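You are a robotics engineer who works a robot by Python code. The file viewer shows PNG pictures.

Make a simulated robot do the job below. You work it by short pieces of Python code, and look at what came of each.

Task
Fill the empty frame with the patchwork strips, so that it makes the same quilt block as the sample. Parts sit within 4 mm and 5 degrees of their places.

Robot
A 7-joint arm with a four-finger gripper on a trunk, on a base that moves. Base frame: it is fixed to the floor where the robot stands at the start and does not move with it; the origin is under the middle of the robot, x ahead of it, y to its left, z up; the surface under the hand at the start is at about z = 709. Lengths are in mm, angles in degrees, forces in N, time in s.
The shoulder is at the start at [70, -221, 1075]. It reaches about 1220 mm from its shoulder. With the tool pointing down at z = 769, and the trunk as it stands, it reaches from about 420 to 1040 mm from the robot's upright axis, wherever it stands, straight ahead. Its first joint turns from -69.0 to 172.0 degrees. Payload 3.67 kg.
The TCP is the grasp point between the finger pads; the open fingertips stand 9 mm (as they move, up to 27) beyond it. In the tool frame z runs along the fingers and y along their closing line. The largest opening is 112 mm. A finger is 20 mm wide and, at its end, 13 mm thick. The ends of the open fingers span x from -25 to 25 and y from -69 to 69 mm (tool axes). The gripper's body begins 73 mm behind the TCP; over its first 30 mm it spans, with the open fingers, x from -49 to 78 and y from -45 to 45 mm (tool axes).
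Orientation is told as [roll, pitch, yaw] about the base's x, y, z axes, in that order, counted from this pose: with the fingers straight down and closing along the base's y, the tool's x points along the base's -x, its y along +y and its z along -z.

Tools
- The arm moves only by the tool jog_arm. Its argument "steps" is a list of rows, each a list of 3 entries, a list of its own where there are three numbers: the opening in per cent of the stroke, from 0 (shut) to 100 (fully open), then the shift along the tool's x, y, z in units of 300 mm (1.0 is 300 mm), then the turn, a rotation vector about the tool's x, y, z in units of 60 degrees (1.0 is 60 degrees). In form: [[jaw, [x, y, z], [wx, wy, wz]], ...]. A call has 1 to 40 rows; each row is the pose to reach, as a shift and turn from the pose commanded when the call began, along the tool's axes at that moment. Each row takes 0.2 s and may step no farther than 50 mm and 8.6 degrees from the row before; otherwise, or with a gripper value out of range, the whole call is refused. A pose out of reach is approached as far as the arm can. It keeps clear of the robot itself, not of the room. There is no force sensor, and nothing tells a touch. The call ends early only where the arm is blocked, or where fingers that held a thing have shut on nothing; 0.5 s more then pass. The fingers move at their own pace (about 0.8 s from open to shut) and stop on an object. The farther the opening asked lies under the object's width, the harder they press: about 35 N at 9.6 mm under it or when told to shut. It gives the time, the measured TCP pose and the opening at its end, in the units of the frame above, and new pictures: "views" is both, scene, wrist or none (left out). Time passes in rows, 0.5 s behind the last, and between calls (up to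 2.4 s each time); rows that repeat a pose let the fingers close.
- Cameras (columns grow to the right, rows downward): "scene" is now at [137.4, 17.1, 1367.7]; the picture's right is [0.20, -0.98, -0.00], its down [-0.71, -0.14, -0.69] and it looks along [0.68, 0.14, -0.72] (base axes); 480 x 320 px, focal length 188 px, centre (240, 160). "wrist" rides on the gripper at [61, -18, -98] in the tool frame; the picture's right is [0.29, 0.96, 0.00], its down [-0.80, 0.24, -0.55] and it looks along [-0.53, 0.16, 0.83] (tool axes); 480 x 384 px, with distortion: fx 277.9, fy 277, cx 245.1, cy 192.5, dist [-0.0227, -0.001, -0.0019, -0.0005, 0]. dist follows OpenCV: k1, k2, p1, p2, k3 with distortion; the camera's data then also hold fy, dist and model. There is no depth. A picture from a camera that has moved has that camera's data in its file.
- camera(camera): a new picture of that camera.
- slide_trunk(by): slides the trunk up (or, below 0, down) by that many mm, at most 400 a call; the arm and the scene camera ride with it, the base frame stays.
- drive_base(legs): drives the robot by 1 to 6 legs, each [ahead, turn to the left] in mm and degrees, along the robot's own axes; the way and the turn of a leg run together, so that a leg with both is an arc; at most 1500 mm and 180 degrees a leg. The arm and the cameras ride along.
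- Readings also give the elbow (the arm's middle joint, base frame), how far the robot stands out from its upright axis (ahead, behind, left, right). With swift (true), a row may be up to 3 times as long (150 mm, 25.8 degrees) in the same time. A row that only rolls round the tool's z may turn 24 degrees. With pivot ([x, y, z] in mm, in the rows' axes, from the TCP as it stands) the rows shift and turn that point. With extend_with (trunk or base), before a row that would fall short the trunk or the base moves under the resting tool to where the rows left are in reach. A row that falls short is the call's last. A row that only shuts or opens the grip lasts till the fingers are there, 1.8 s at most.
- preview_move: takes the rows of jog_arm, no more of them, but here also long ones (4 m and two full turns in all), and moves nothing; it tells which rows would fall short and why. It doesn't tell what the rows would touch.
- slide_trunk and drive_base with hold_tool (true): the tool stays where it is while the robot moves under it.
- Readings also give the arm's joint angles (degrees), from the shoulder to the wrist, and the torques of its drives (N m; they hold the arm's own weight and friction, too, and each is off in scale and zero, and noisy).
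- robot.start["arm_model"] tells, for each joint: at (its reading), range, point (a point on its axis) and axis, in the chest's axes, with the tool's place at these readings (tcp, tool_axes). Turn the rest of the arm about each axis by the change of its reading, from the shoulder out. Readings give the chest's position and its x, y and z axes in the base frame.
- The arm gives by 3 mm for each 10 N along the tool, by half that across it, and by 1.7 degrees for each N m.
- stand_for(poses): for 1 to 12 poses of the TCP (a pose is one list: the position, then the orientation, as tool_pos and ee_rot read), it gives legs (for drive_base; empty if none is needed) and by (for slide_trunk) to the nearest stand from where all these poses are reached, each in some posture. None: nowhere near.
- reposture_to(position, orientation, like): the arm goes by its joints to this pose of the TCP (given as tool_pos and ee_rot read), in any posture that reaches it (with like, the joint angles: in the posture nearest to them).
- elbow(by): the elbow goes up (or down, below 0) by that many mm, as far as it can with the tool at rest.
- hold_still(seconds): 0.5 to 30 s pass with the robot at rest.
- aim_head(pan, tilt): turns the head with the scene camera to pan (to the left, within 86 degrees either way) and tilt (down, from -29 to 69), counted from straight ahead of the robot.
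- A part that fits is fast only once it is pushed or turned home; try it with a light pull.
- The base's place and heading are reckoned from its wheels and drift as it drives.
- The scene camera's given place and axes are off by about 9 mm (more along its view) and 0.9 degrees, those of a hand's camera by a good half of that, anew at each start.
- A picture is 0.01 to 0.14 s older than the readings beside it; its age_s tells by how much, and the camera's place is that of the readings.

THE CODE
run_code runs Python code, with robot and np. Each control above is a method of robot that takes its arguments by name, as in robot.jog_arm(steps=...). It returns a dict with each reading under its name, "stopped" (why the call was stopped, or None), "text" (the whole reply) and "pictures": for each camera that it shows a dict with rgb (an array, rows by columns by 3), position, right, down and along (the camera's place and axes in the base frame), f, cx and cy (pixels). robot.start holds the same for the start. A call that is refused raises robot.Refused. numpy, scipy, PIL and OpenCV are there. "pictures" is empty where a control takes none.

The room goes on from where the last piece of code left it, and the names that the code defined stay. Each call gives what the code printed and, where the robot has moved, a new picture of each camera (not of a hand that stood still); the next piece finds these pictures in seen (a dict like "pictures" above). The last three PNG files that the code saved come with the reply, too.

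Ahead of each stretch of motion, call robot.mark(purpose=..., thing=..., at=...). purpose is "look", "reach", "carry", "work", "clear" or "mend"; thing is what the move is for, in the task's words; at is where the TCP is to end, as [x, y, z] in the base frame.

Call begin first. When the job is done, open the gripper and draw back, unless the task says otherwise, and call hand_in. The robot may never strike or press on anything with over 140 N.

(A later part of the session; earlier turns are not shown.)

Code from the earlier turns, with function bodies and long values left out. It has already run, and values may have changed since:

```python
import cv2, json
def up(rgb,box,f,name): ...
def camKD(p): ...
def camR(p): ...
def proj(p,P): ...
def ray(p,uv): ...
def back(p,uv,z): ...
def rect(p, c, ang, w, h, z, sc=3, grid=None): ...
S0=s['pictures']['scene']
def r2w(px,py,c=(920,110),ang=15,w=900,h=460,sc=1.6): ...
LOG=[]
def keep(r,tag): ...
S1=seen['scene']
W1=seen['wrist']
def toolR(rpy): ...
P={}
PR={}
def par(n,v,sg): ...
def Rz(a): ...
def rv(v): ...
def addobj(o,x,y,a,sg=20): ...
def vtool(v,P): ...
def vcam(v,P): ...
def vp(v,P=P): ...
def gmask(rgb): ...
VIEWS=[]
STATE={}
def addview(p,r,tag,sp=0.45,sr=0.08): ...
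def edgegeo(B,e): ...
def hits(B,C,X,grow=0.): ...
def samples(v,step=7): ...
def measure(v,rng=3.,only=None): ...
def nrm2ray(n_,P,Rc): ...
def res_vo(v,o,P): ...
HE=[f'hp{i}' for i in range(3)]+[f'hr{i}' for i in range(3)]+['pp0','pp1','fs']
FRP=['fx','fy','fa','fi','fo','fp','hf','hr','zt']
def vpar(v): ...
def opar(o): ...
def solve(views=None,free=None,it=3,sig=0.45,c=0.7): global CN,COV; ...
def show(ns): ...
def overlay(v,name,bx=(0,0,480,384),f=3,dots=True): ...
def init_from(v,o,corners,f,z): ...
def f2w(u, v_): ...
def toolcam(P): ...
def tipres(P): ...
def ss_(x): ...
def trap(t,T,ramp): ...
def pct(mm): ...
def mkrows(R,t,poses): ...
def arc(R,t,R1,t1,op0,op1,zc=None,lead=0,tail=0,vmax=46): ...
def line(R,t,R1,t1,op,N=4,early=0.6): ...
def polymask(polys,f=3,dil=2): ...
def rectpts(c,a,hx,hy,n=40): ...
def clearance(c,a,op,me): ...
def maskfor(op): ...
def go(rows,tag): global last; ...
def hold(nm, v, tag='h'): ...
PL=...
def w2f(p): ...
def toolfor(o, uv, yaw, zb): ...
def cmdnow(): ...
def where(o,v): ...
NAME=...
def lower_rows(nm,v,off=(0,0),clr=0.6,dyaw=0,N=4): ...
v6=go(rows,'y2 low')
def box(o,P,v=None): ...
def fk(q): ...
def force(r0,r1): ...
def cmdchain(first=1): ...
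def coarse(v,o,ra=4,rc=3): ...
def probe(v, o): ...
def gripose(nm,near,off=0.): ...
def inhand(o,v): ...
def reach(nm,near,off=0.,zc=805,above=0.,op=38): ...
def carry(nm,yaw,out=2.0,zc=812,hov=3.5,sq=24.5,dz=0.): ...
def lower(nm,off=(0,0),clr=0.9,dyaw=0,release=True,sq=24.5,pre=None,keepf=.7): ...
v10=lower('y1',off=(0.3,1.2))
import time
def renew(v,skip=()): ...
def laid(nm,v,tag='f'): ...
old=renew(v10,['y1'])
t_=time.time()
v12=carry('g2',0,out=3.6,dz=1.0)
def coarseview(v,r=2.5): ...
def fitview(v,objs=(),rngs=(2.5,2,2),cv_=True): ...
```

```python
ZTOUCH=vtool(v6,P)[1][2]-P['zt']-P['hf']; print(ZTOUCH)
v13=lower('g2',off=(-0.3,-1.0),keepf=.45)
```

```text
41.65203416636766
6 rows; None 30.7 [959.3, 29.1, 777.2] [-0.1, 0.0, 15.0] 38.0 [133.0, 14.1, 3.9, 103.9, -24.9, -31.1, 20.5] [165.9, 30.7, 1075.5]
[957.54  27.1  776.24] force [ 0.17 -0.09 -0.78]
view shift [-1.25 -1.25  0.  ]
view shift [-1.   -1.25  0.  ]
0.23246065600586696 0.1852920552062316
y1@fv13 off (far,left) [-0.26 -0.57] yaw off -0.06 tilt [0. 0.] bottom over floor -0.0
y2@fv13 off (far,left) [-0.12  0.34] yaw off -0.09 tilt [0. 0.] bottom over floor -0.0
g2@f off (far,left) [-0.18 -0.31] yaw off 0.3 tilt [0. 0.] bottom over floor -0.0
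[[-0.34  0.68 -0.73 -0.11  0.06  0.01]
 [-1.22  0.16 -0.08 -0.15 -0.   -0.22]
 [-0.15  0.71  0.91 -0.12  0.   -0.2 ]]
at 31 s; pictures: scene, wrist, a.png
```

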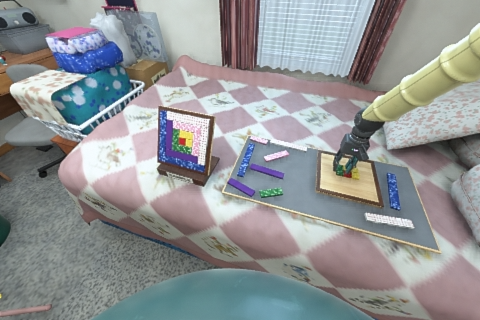

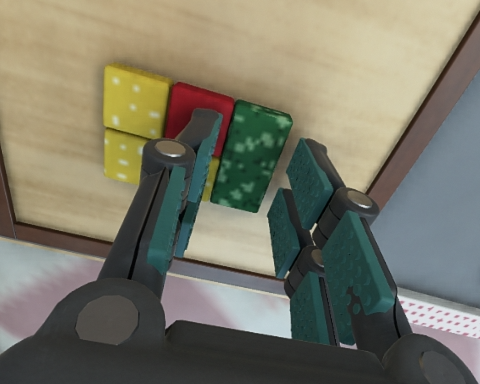

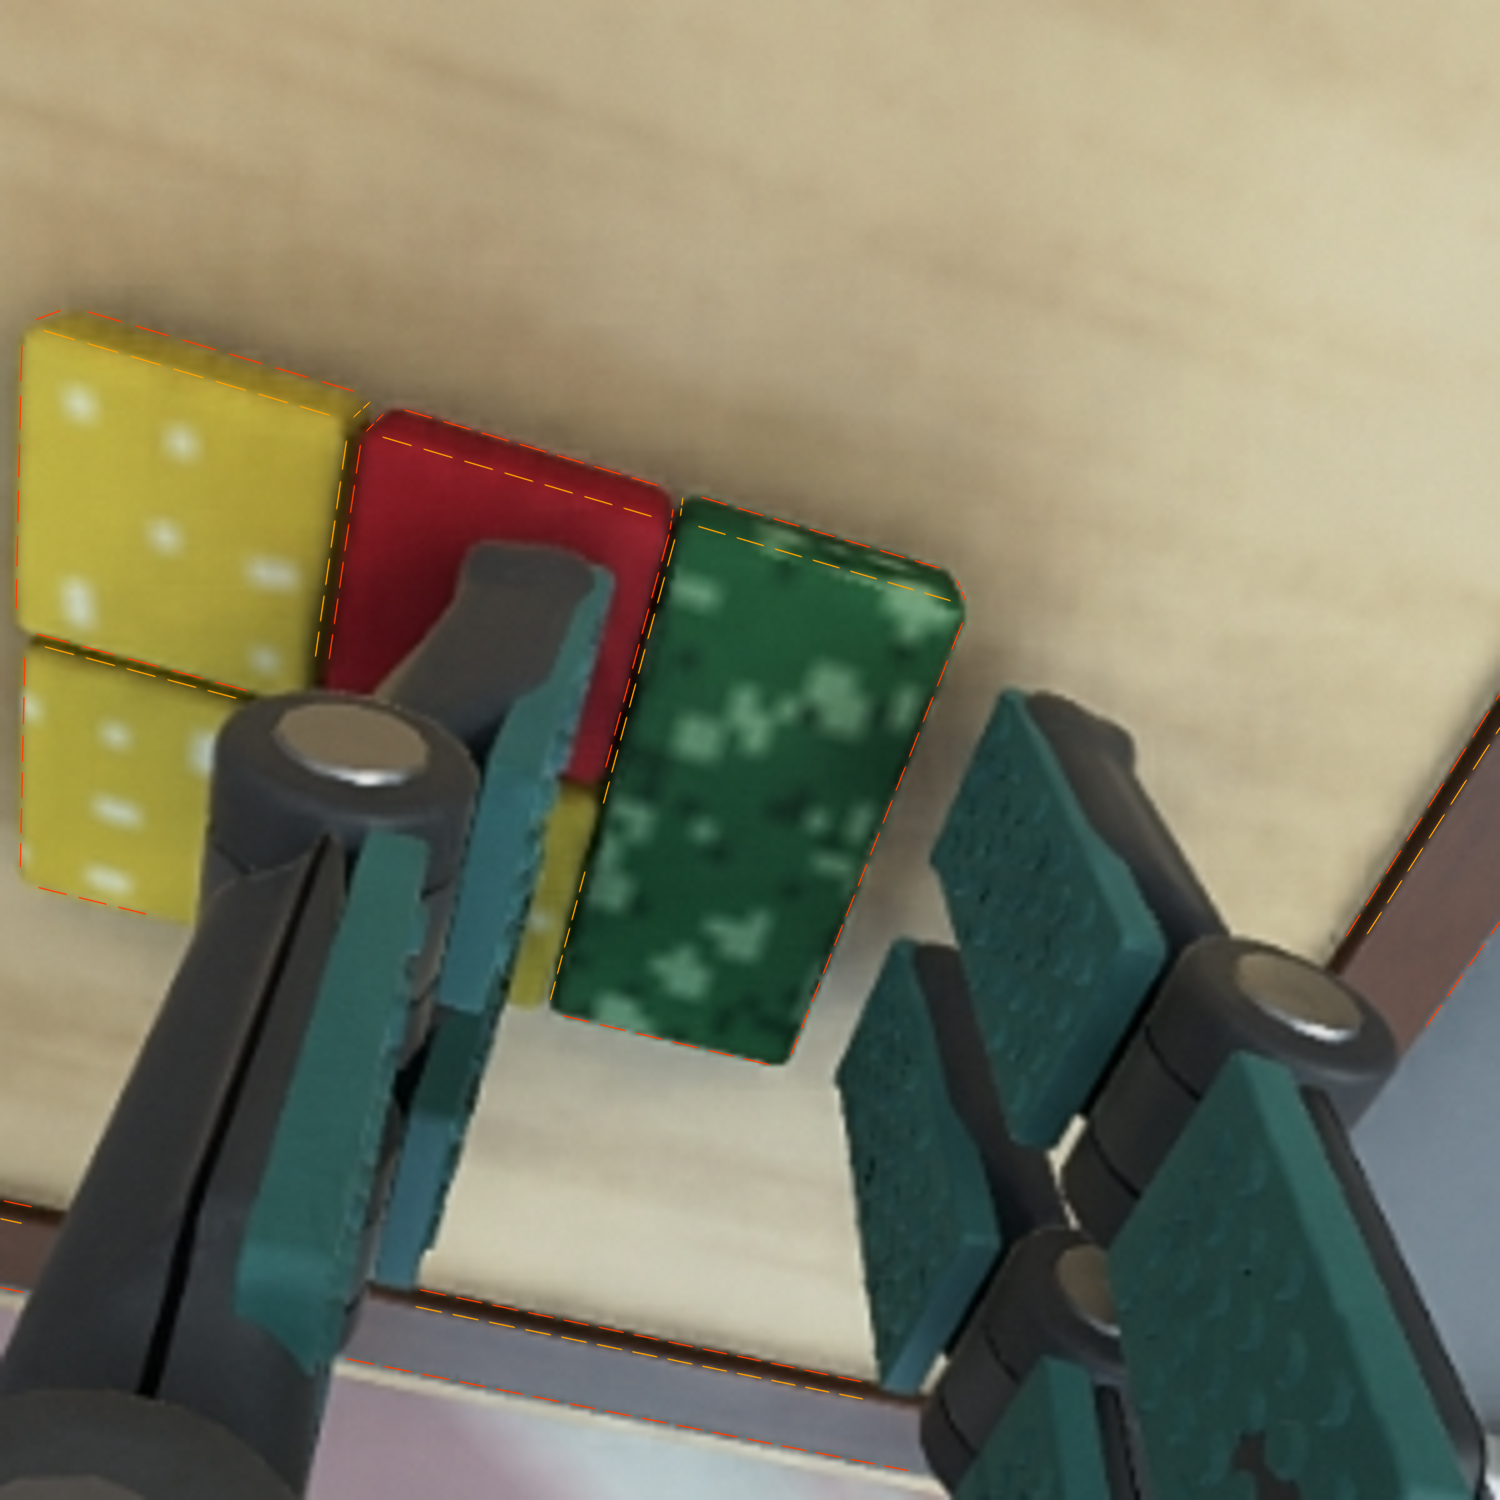

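```python
def tri(obs_):
    A=np.zeros((3,3));b=np.zeros(3)
    for p,uv in obs_:
        d=ray(p,uv)[0];M_=np.eye(3)-np.outer(d,d);A+=M_;b+=M_@p['position']
    return np.linalg.solve(A,b)
for nm,a,b in [('board top right',(150.5,105.2),(215,116.8)),('board bottom right',(160,162),(209,175)),('base far right',(166,146.7),(219.5,158)),('tray near left',(177,172),(222.3,191.5))]:
    X=tri([(S0,a),(S1,b)]); print(nm,X.round(),w2f(X).round())
for nm in ('g3','k3','p4','b7'): print(nm,w2f(np.array([P[nm+'@t.x'],P[nm+'@t.y']])).round())
DEPTH=3.5
def reach(nm,near,off=0.,zc=805,above=0.,op=38):
    a,tg=gripose(nm,near,off); print(a,tg,clearance(tg,a,op,STATE[nm]))
    R,t=cmdnow(); rows=arc(R,t,toolR([0,0,a]),tg+[0,0,above],38,op,zc=zc,lead=1,tail=2 if above==0 else 1)
    pv=robot.preview_move(steps=rows)['text']
    if 'every row' not in pv: print(pv); return
    robot.mark(purpose='reach',thing=NAME[nm],at=tg.tolist())
    v=go(rows,nm+' reach'); o=STATE[nm]
    print(coarseview(v),coarse(v,o)); print(fitview(v,[o],cv_=False),solve(it=2)); measure(v,2); solve(it=2); inhand(o,v); print(cmdchain()[1][-3:])
    overlay(v,'a.png',(100,0,440,330),4); return v
v14=reach('g3',-48)
```

```text
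board top right [753. 516. 960.] [-55. 554.]
board bottom right [644. 491. 735.] [-166.  559.]
base far right [766. 528. 715.] [-39. 563.]
tray near left [615. 399. 719.] [-218.  478.]
g3 [-181.  287.]
k3 [113. 410.]
p4 [-190.  409.]
b7 [-34. 432.]
-47.811483034297055 [701.62 224.69 755.45] {}
15 rows; None 35.2 [702.6, 223.5, 755.1] [0.2, 0.0, -48.0] 38.0 [137.5, -9.3, 20.0, 122.3, -25.8, -16.0, 115.3] [165.8, 30.8, 1075.1]
[-0.75  0.75 -0.5 ] (np.float64(-0.5), np.float64(0.0))
0.30636433012308867 0.18769775628916674
g3@t in tool [-1.32 -0.4  27.63] yaw -0.06 pad depth 4.2
[[-1.19  0.05 -0.02 -0.15  0.02 -0.21]
 [-0.13  0.61  0.96 -0.12  0.03 -0.2 ]
 [-0.32  0.23 -0.45  0.11 -0.08 -0.12]]
at 35 s; pictures: scene, wrist, a.png
```

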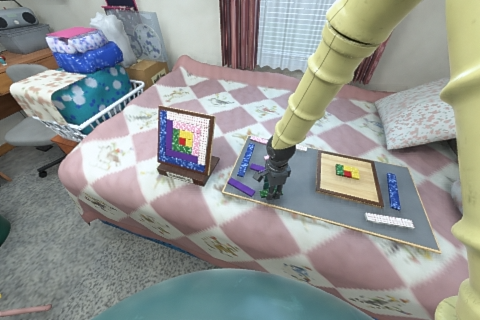

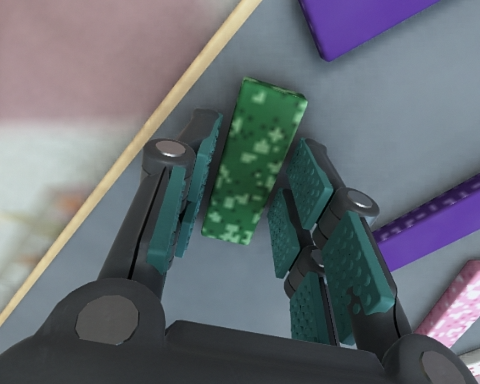

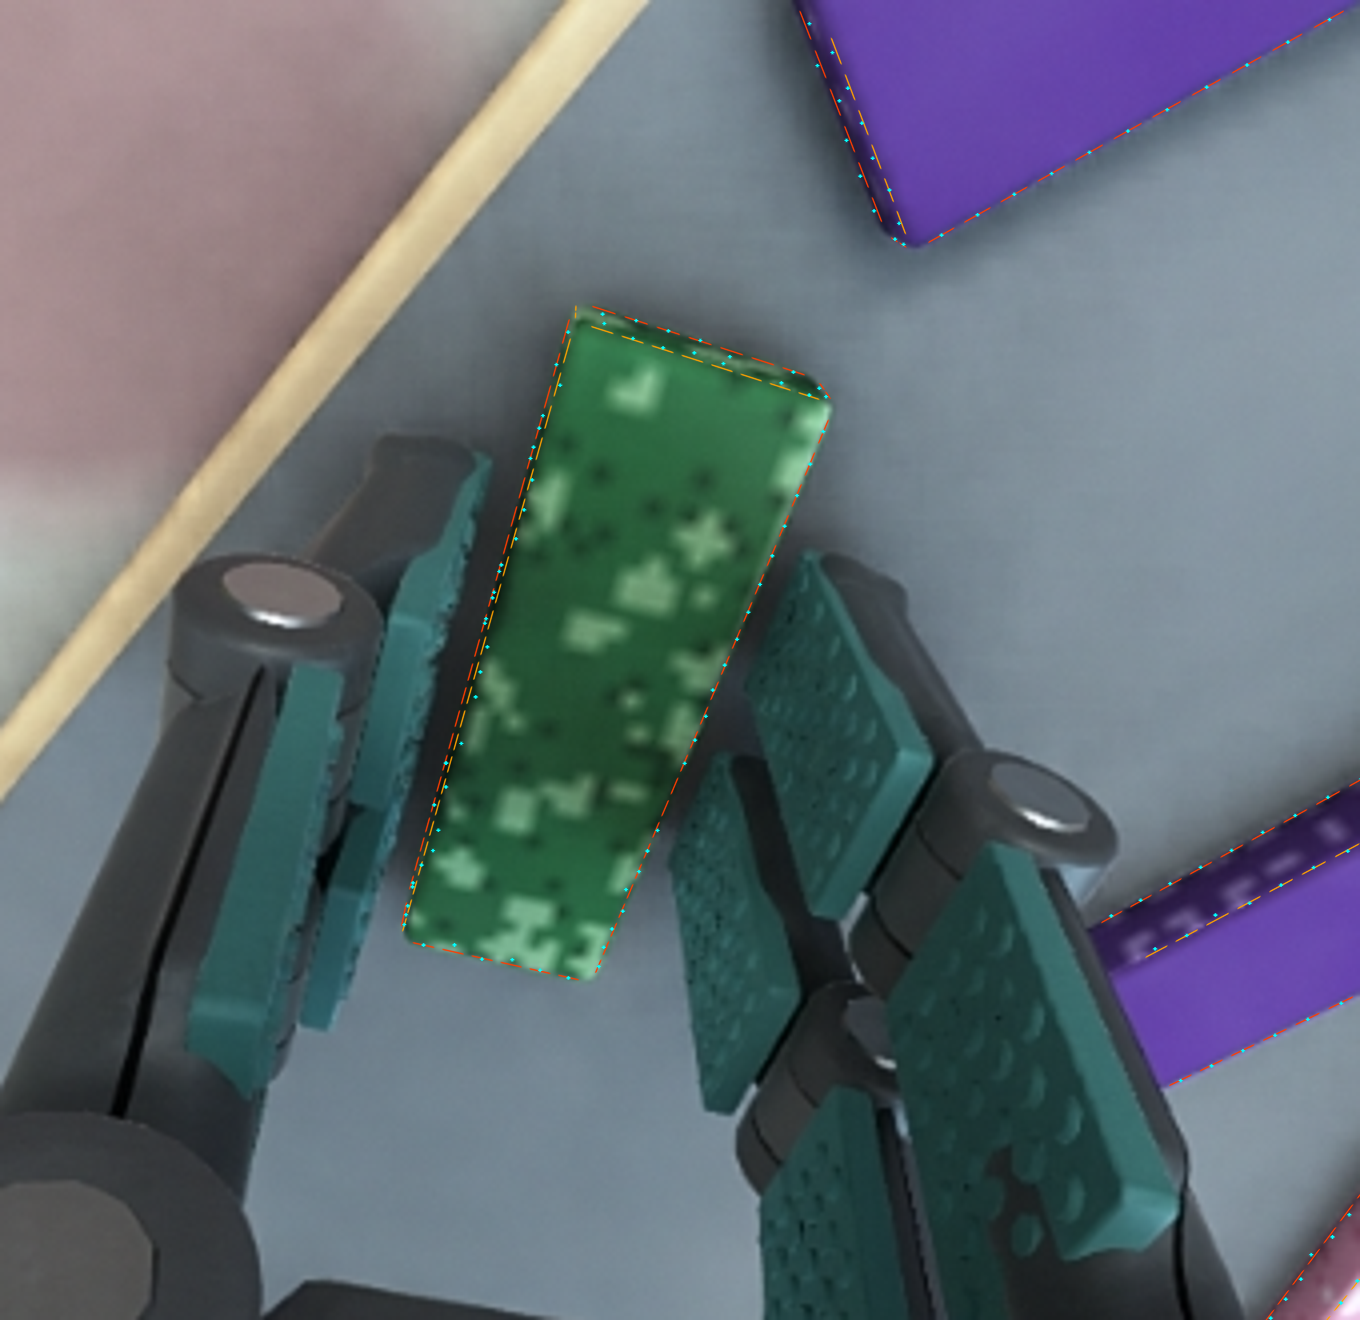

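```python
up(v14['p']['rgb'],(360,150,480,384),6,'a.png')
ims=[L['p']['rgb'].astype(float) for L in LOG if L['cam']=='scene' and L['tag'] not in('start',)]
av=np.mean(ims[1:],0).round().astype(np.uint8); print(len(ims))
up(av,(150,98,300,205),10,'b.png')
up(W1['rgb'],(255,35,475,190),7,'c.png')
```

```text
14
at 35 s; pictures: a.png, b.png, c.png
```

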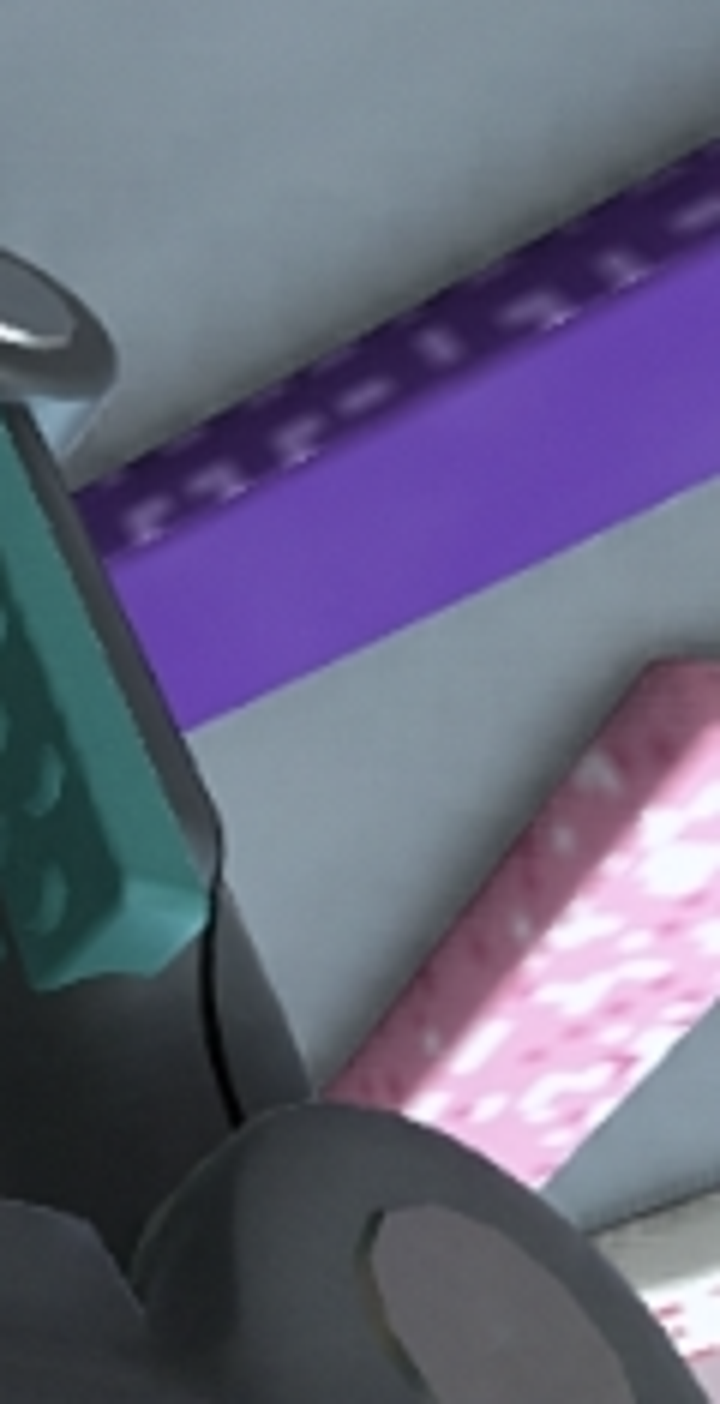

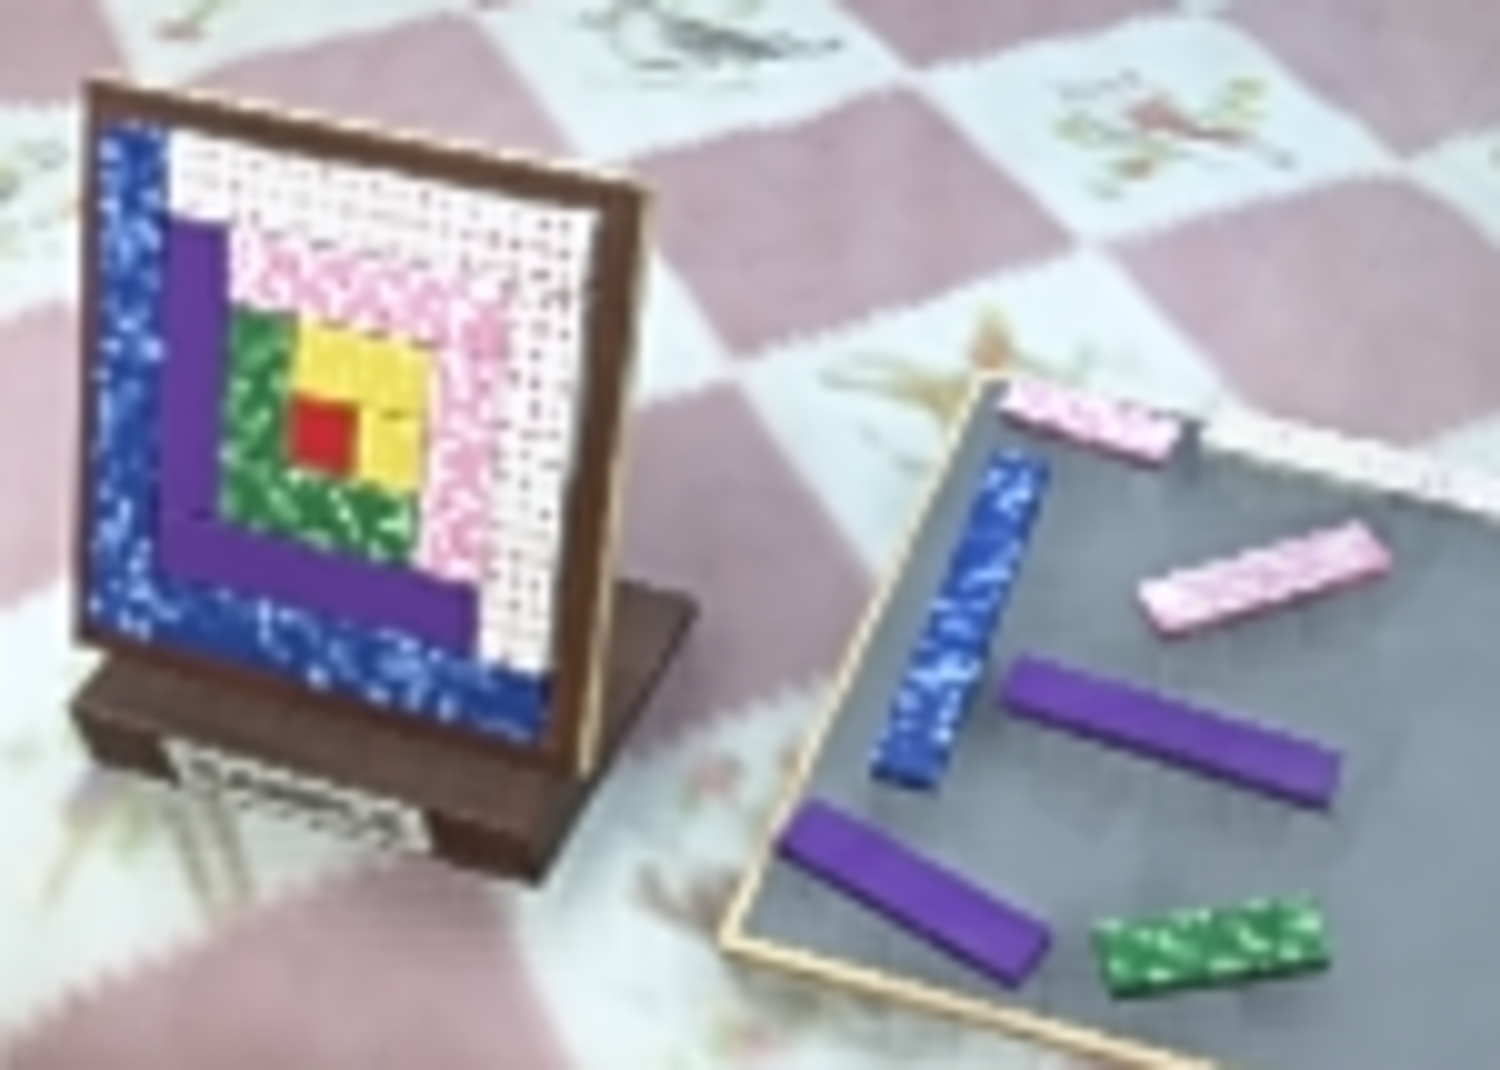

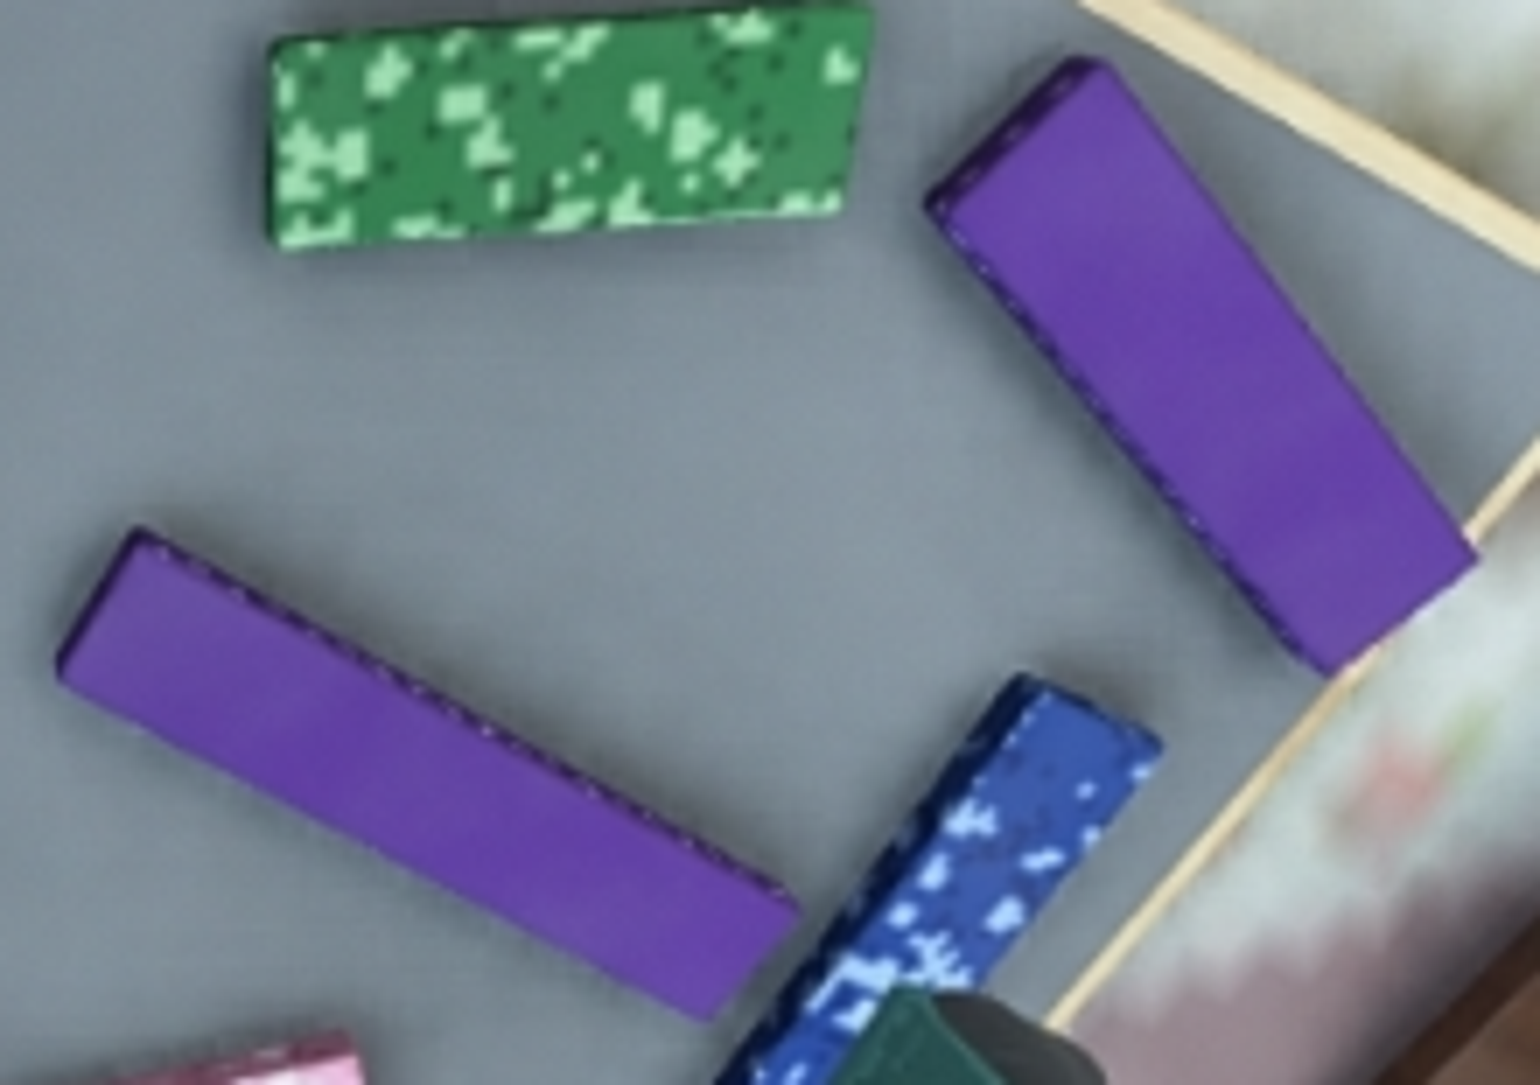

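```python
v15=carry('g3',-90,out=2.6,dz=0.9)
```

```text
16 rows; None 38.9 [920.5, -12.6, 782.3] [0.0, -0.1, -74.5] 29.9 [137.0, 15.2, 0.5, 111.1, -25.9, -27.3, 109.4] [166.3, 31.3, 1074.8]
[919.84 -12.06 781.63]
view shift [-0.25 -0.5   0.5 ]
0.19260664225827404 0.19068052254414472
{'g3@h.x': ((-0.91), 0.19), 'g3@h.y': ((-0.18), 0.16), 'g3@h.z': ((28.36), 0.38), 'g3@h.a': ((-0.02), 0.17), 'g3@h.rx': ((-0.08), 0.85), 'g3@h.ry': ((-0.49), 0.39)}
g3@h off (far,left) [-2.84  0.58] yaw off 0.16 tilt [ 0.07 -0.63] bottom over floor 15.16
[[-0.07  0.58  0.89 -0.11  0.04 -0.21]
 [-0.25  0.29 -0.48  0.12 -0.08 -0.13]
 [-0.46  0.05  0.85 -0.14 -0.03  0.18]]
at 39 s; pictures: scene, wrist, a.png
```

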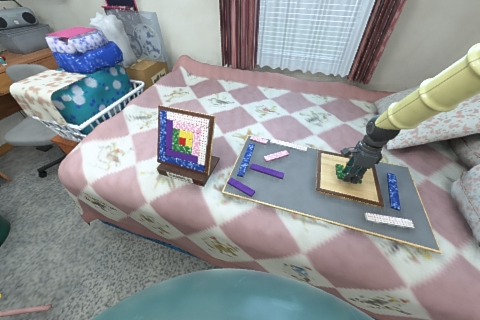

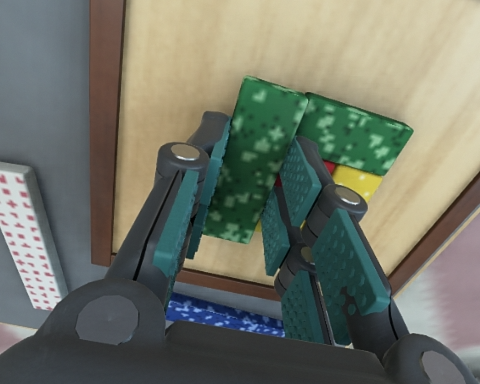

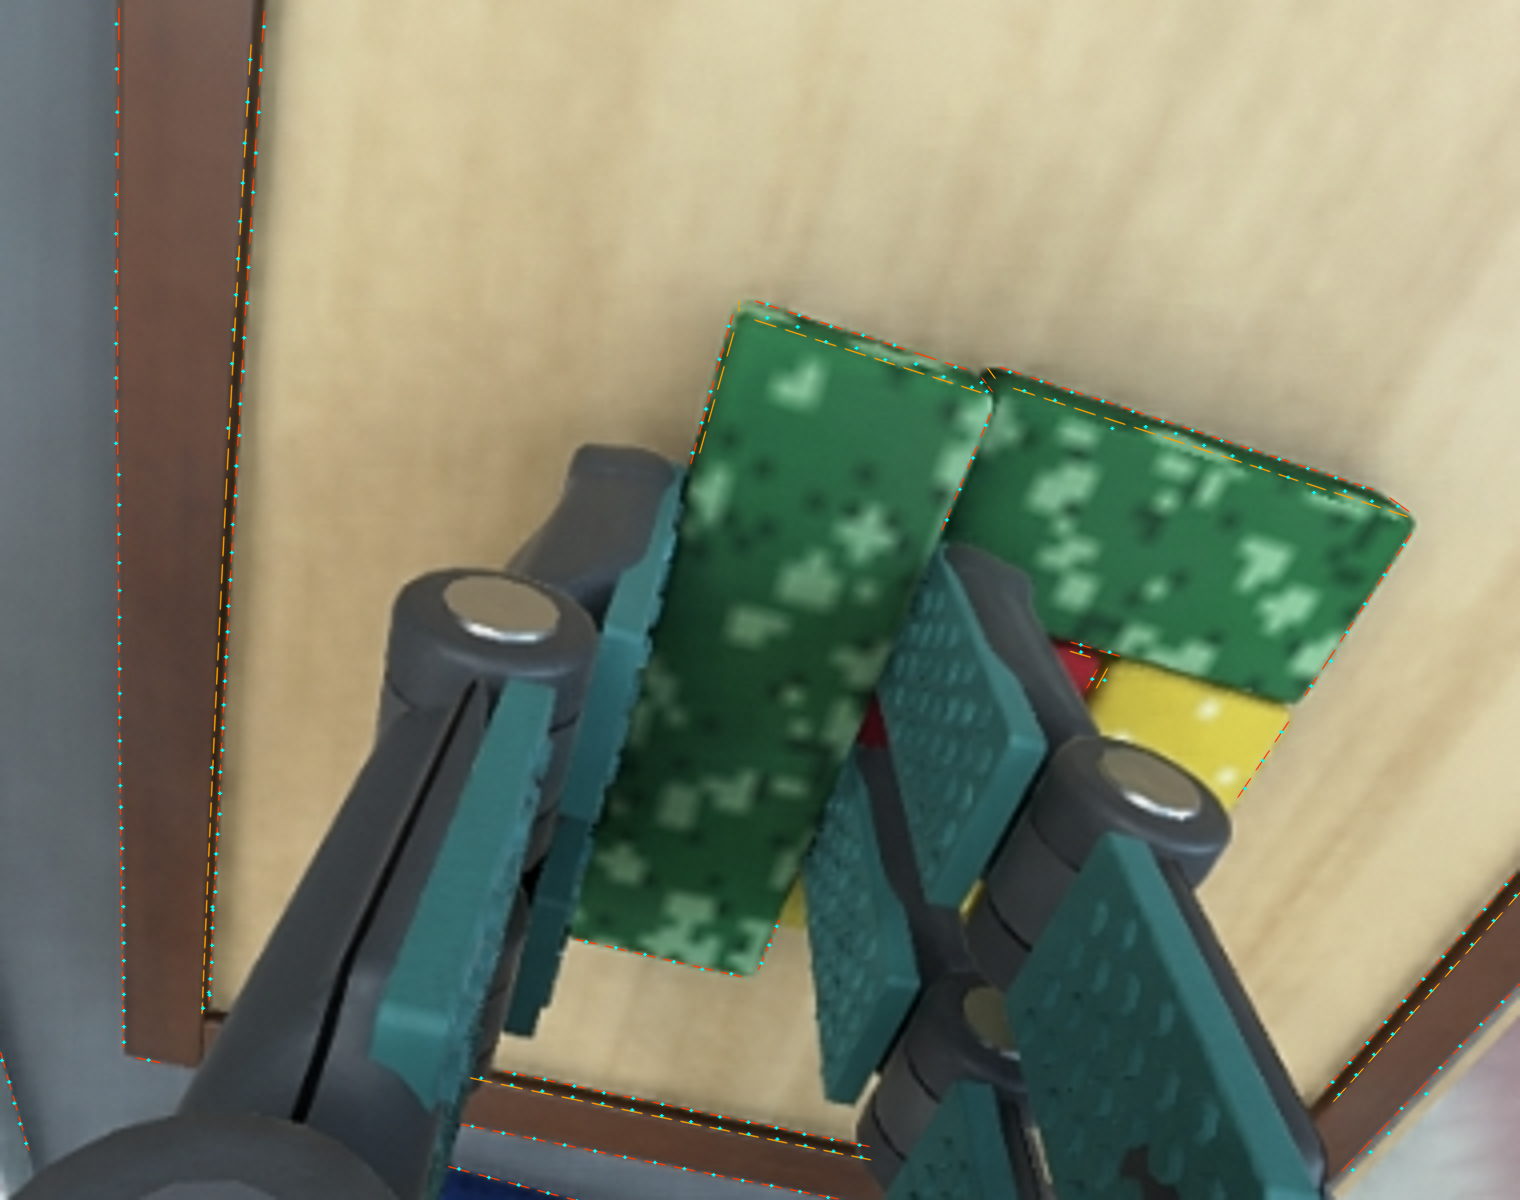

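```python
v16=lower('g3',off=(0.8,-0.2),keepf=.45)
```

```text
6 rows; None 40.3 [924.2, -12.0, 776.3] [0.2, 0.1, -75.0] 37.8 [136.2, 15.3, 0.5, 110.6, -25.6, -26.6, 109.4] [166.0, 31.2, 1074.8]
[923.08 -11.83 776.3 ] force [-0.2   0.7  -0.18]
view shift [-0.25 -0.5  -0.5 ]
view shift [-0.25 -0.5  -0.5 ]
0.19942220877399866 0.18979374573290175
y1@fv16 off (far,left) [ 0.12 -0.82] yaw off -0.04 tilt [0. 0.] bottom over floor -0.0
y2@fv16 off (far,left) [0.01 0.26] yaw off -0.21 tilt [0. 0.] bottom over floor -0.0
g2@fv16 off (far,left) [ 0.09 -0.65] yaw off 0.26 tilt [0. 0.] bottom over floor -0.0
g3@f off (far,left) [-0.13  0.15] yaw off -0.52 tilt [0. 0.] bottom over floor -0.0
[[-0.31  0.22 -0.5   0.1  -0.07 -0.12]
 [-0.46  0.06  0.85 -0.15 -0.    0.19]
 [ 0.2  -0.1   0.08  0.23 -0.21 -0.28]]
at 40 s; pictures: scene, wrist, a.png
```

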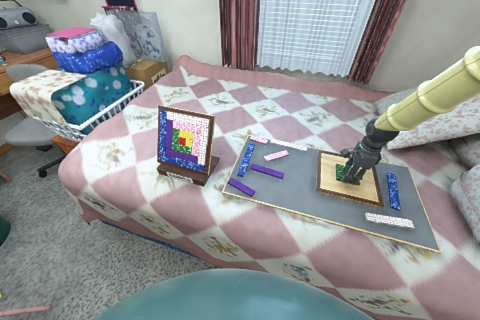

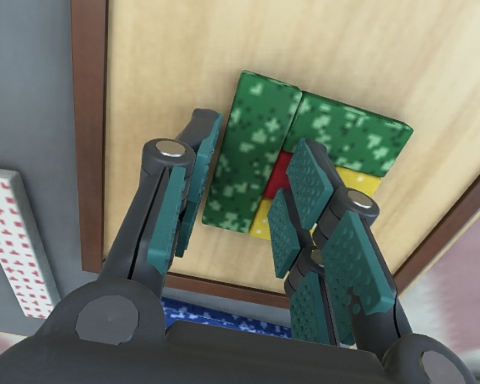

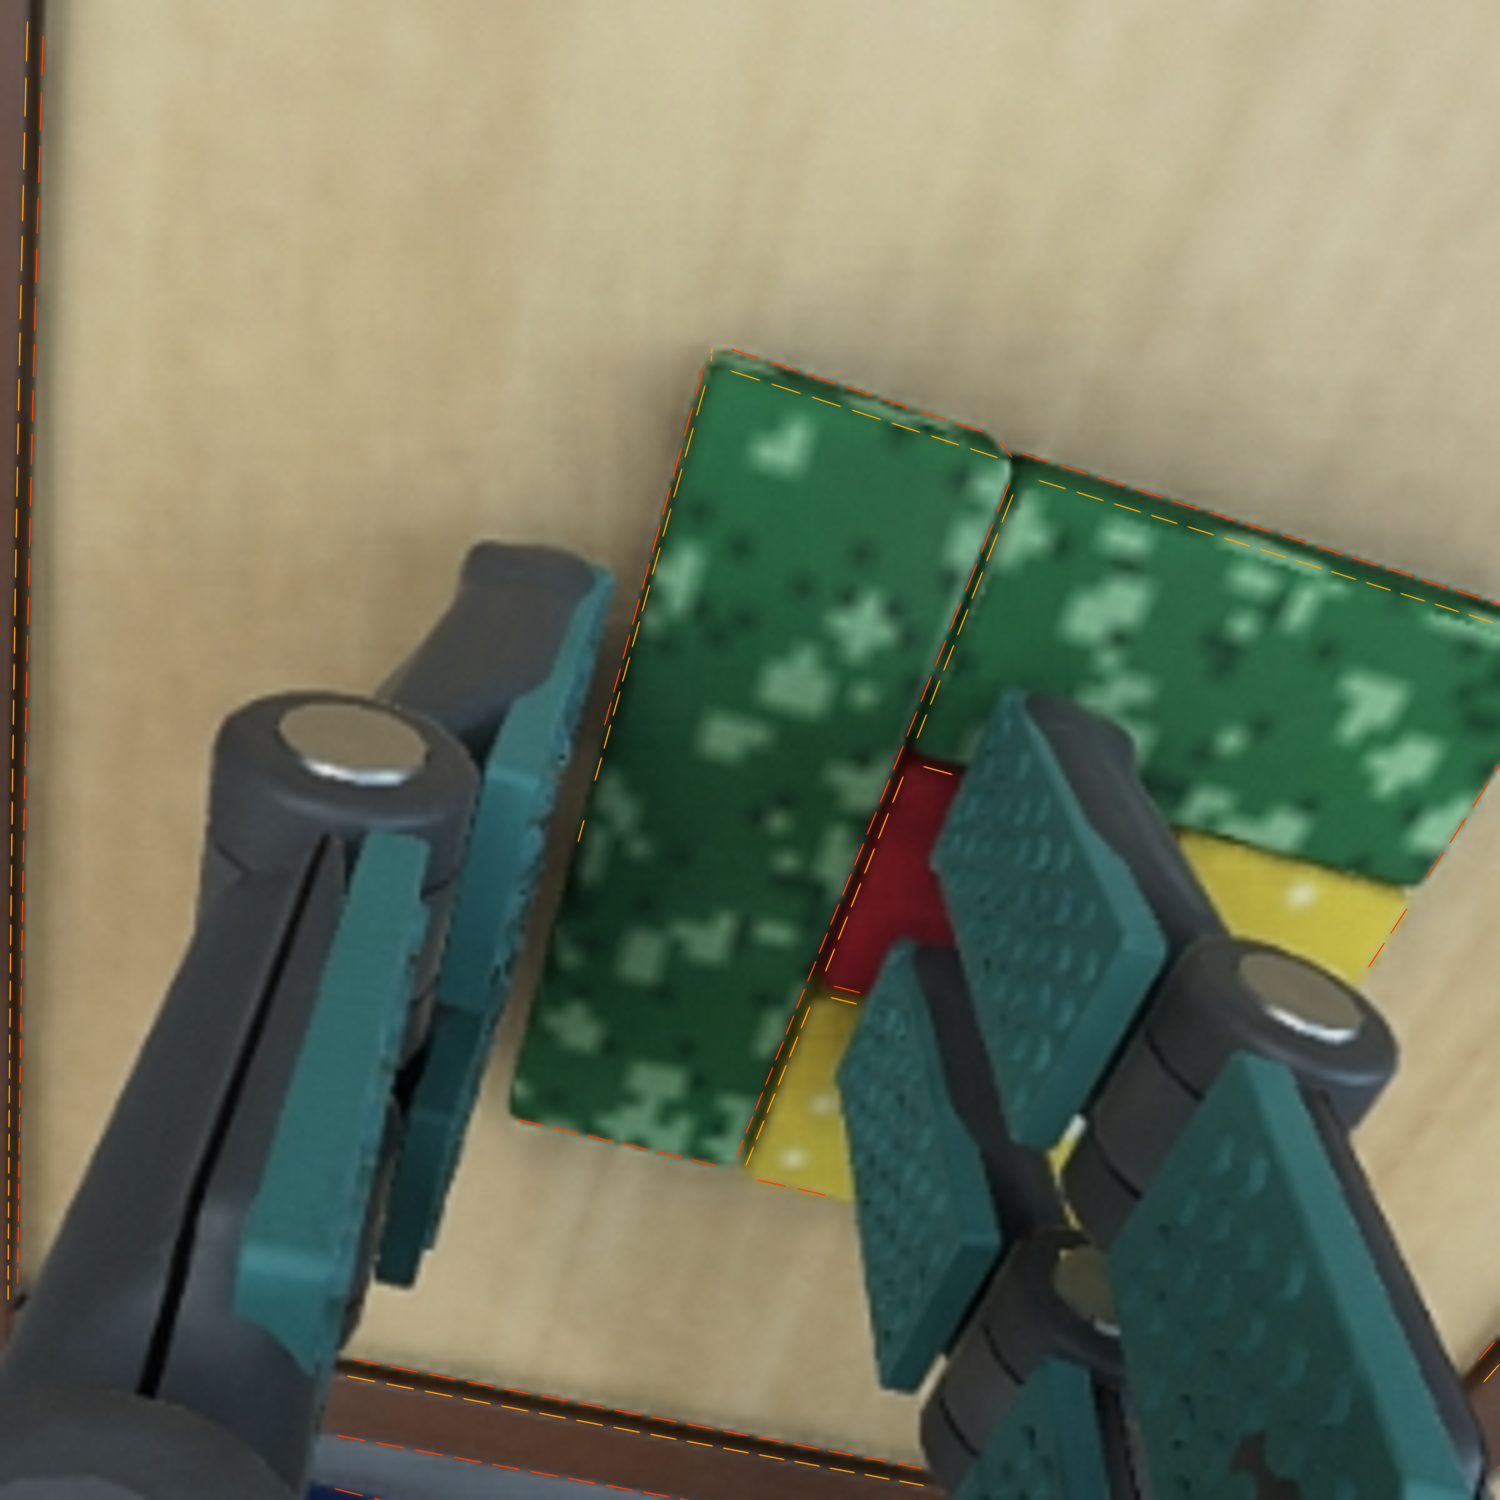

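```python
DEPTH=3.3
v17=reach('k3',-83,op=41)
```

```text
-83.134063588718 [952.8  419.59 755.62] {'b7@t': 9.4}
16 rows; None 44.1 [953.5, 420.2, 756.4] [-0.1, 0.1, -83.0] 40.6 [117.3, -13.3, 16.0, 69.9, -11.0, -47.4, 131.2] [166.3, 29.6, 1073.5]
[0.25 0.   0.  ] (np.float64(0.0), np.float64(0.0))
0.26279094450943996 0.1895619993870025
k3@t in tool [-1.29 -0.02 28.59] yaw -0.02 pad depth 3.17
[[-0.43  0.01  0.84 -0.17 -0.02  0.18]
 [ 0.24 -0.18  0.07  0.22 -0.22 -0.3 ]
 [-0.58  1.01  0.03  0.17  0.1   0.11]]
at 44 s; pictures: scene, wrist, a.png
```

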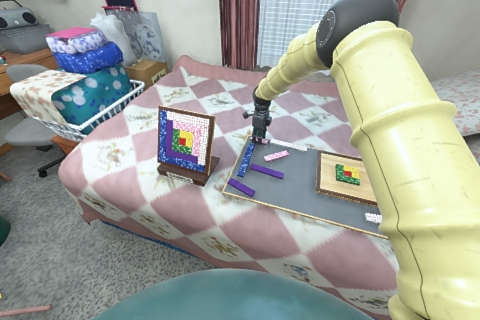

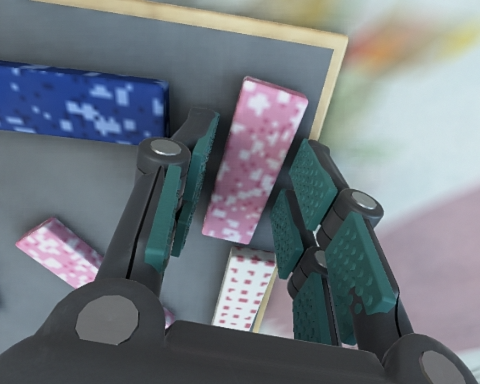

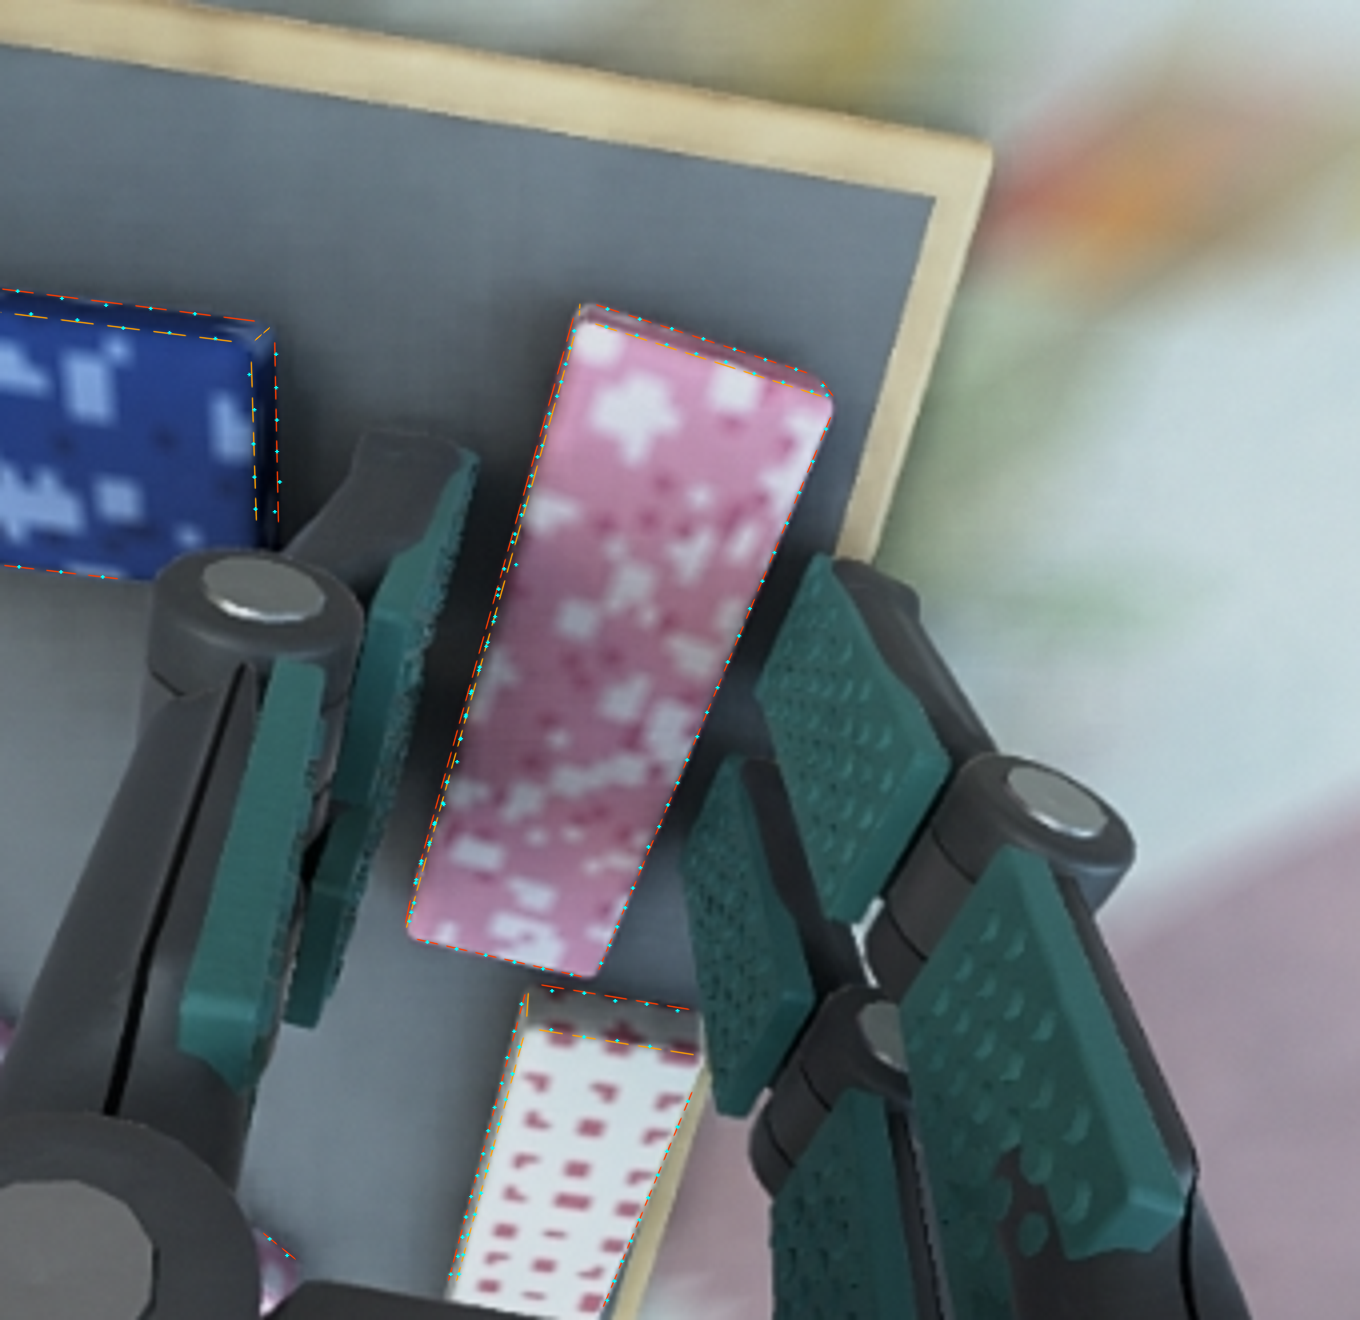

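```python
v18=carry('k3',0,out=3.2)
```

```text
20 rows; None 48.8 [967.1, -64.3, 781.6] [0.2, 0.0, 14.9] 29.4 [134.1, 36.1, 12.5, 105.5, -55.7, -42.1, 35.6] [166.9, 30.0, 1074.3]
[966.43 -65.67 781.44]
view shift [-0.75 -0.25 -1.  ]
0.2927273328478036 0.1935468704551044
{'k3@h.x': ((-1.47), 0.18), 'k3@h.y': ((-0.27), 0.17), 'k3@h.z': ((28.4), 0.37), 'k3@h.a': ((0.09), 0.2), 'k3@h.rx': ((0.16), 0.93), 'k3@h.ry': ((-0.48), 0.36)}
k3@h off (far,left) [ 0.74 -1.96] yaw off -0.11 tilt [-0.07 -0.52] bottom over floor 13.22
[[ 0.22  0.11  0.19  0.17 -0.21 -0.27]
 [-0.67  0.93  0.01  0.16  0.11  0.13]
 [ 0.23  1.04 -0.76  0.09 -0.01 -0.2 ]]
at 49 s; pictures: scene, wrist, a.png
```

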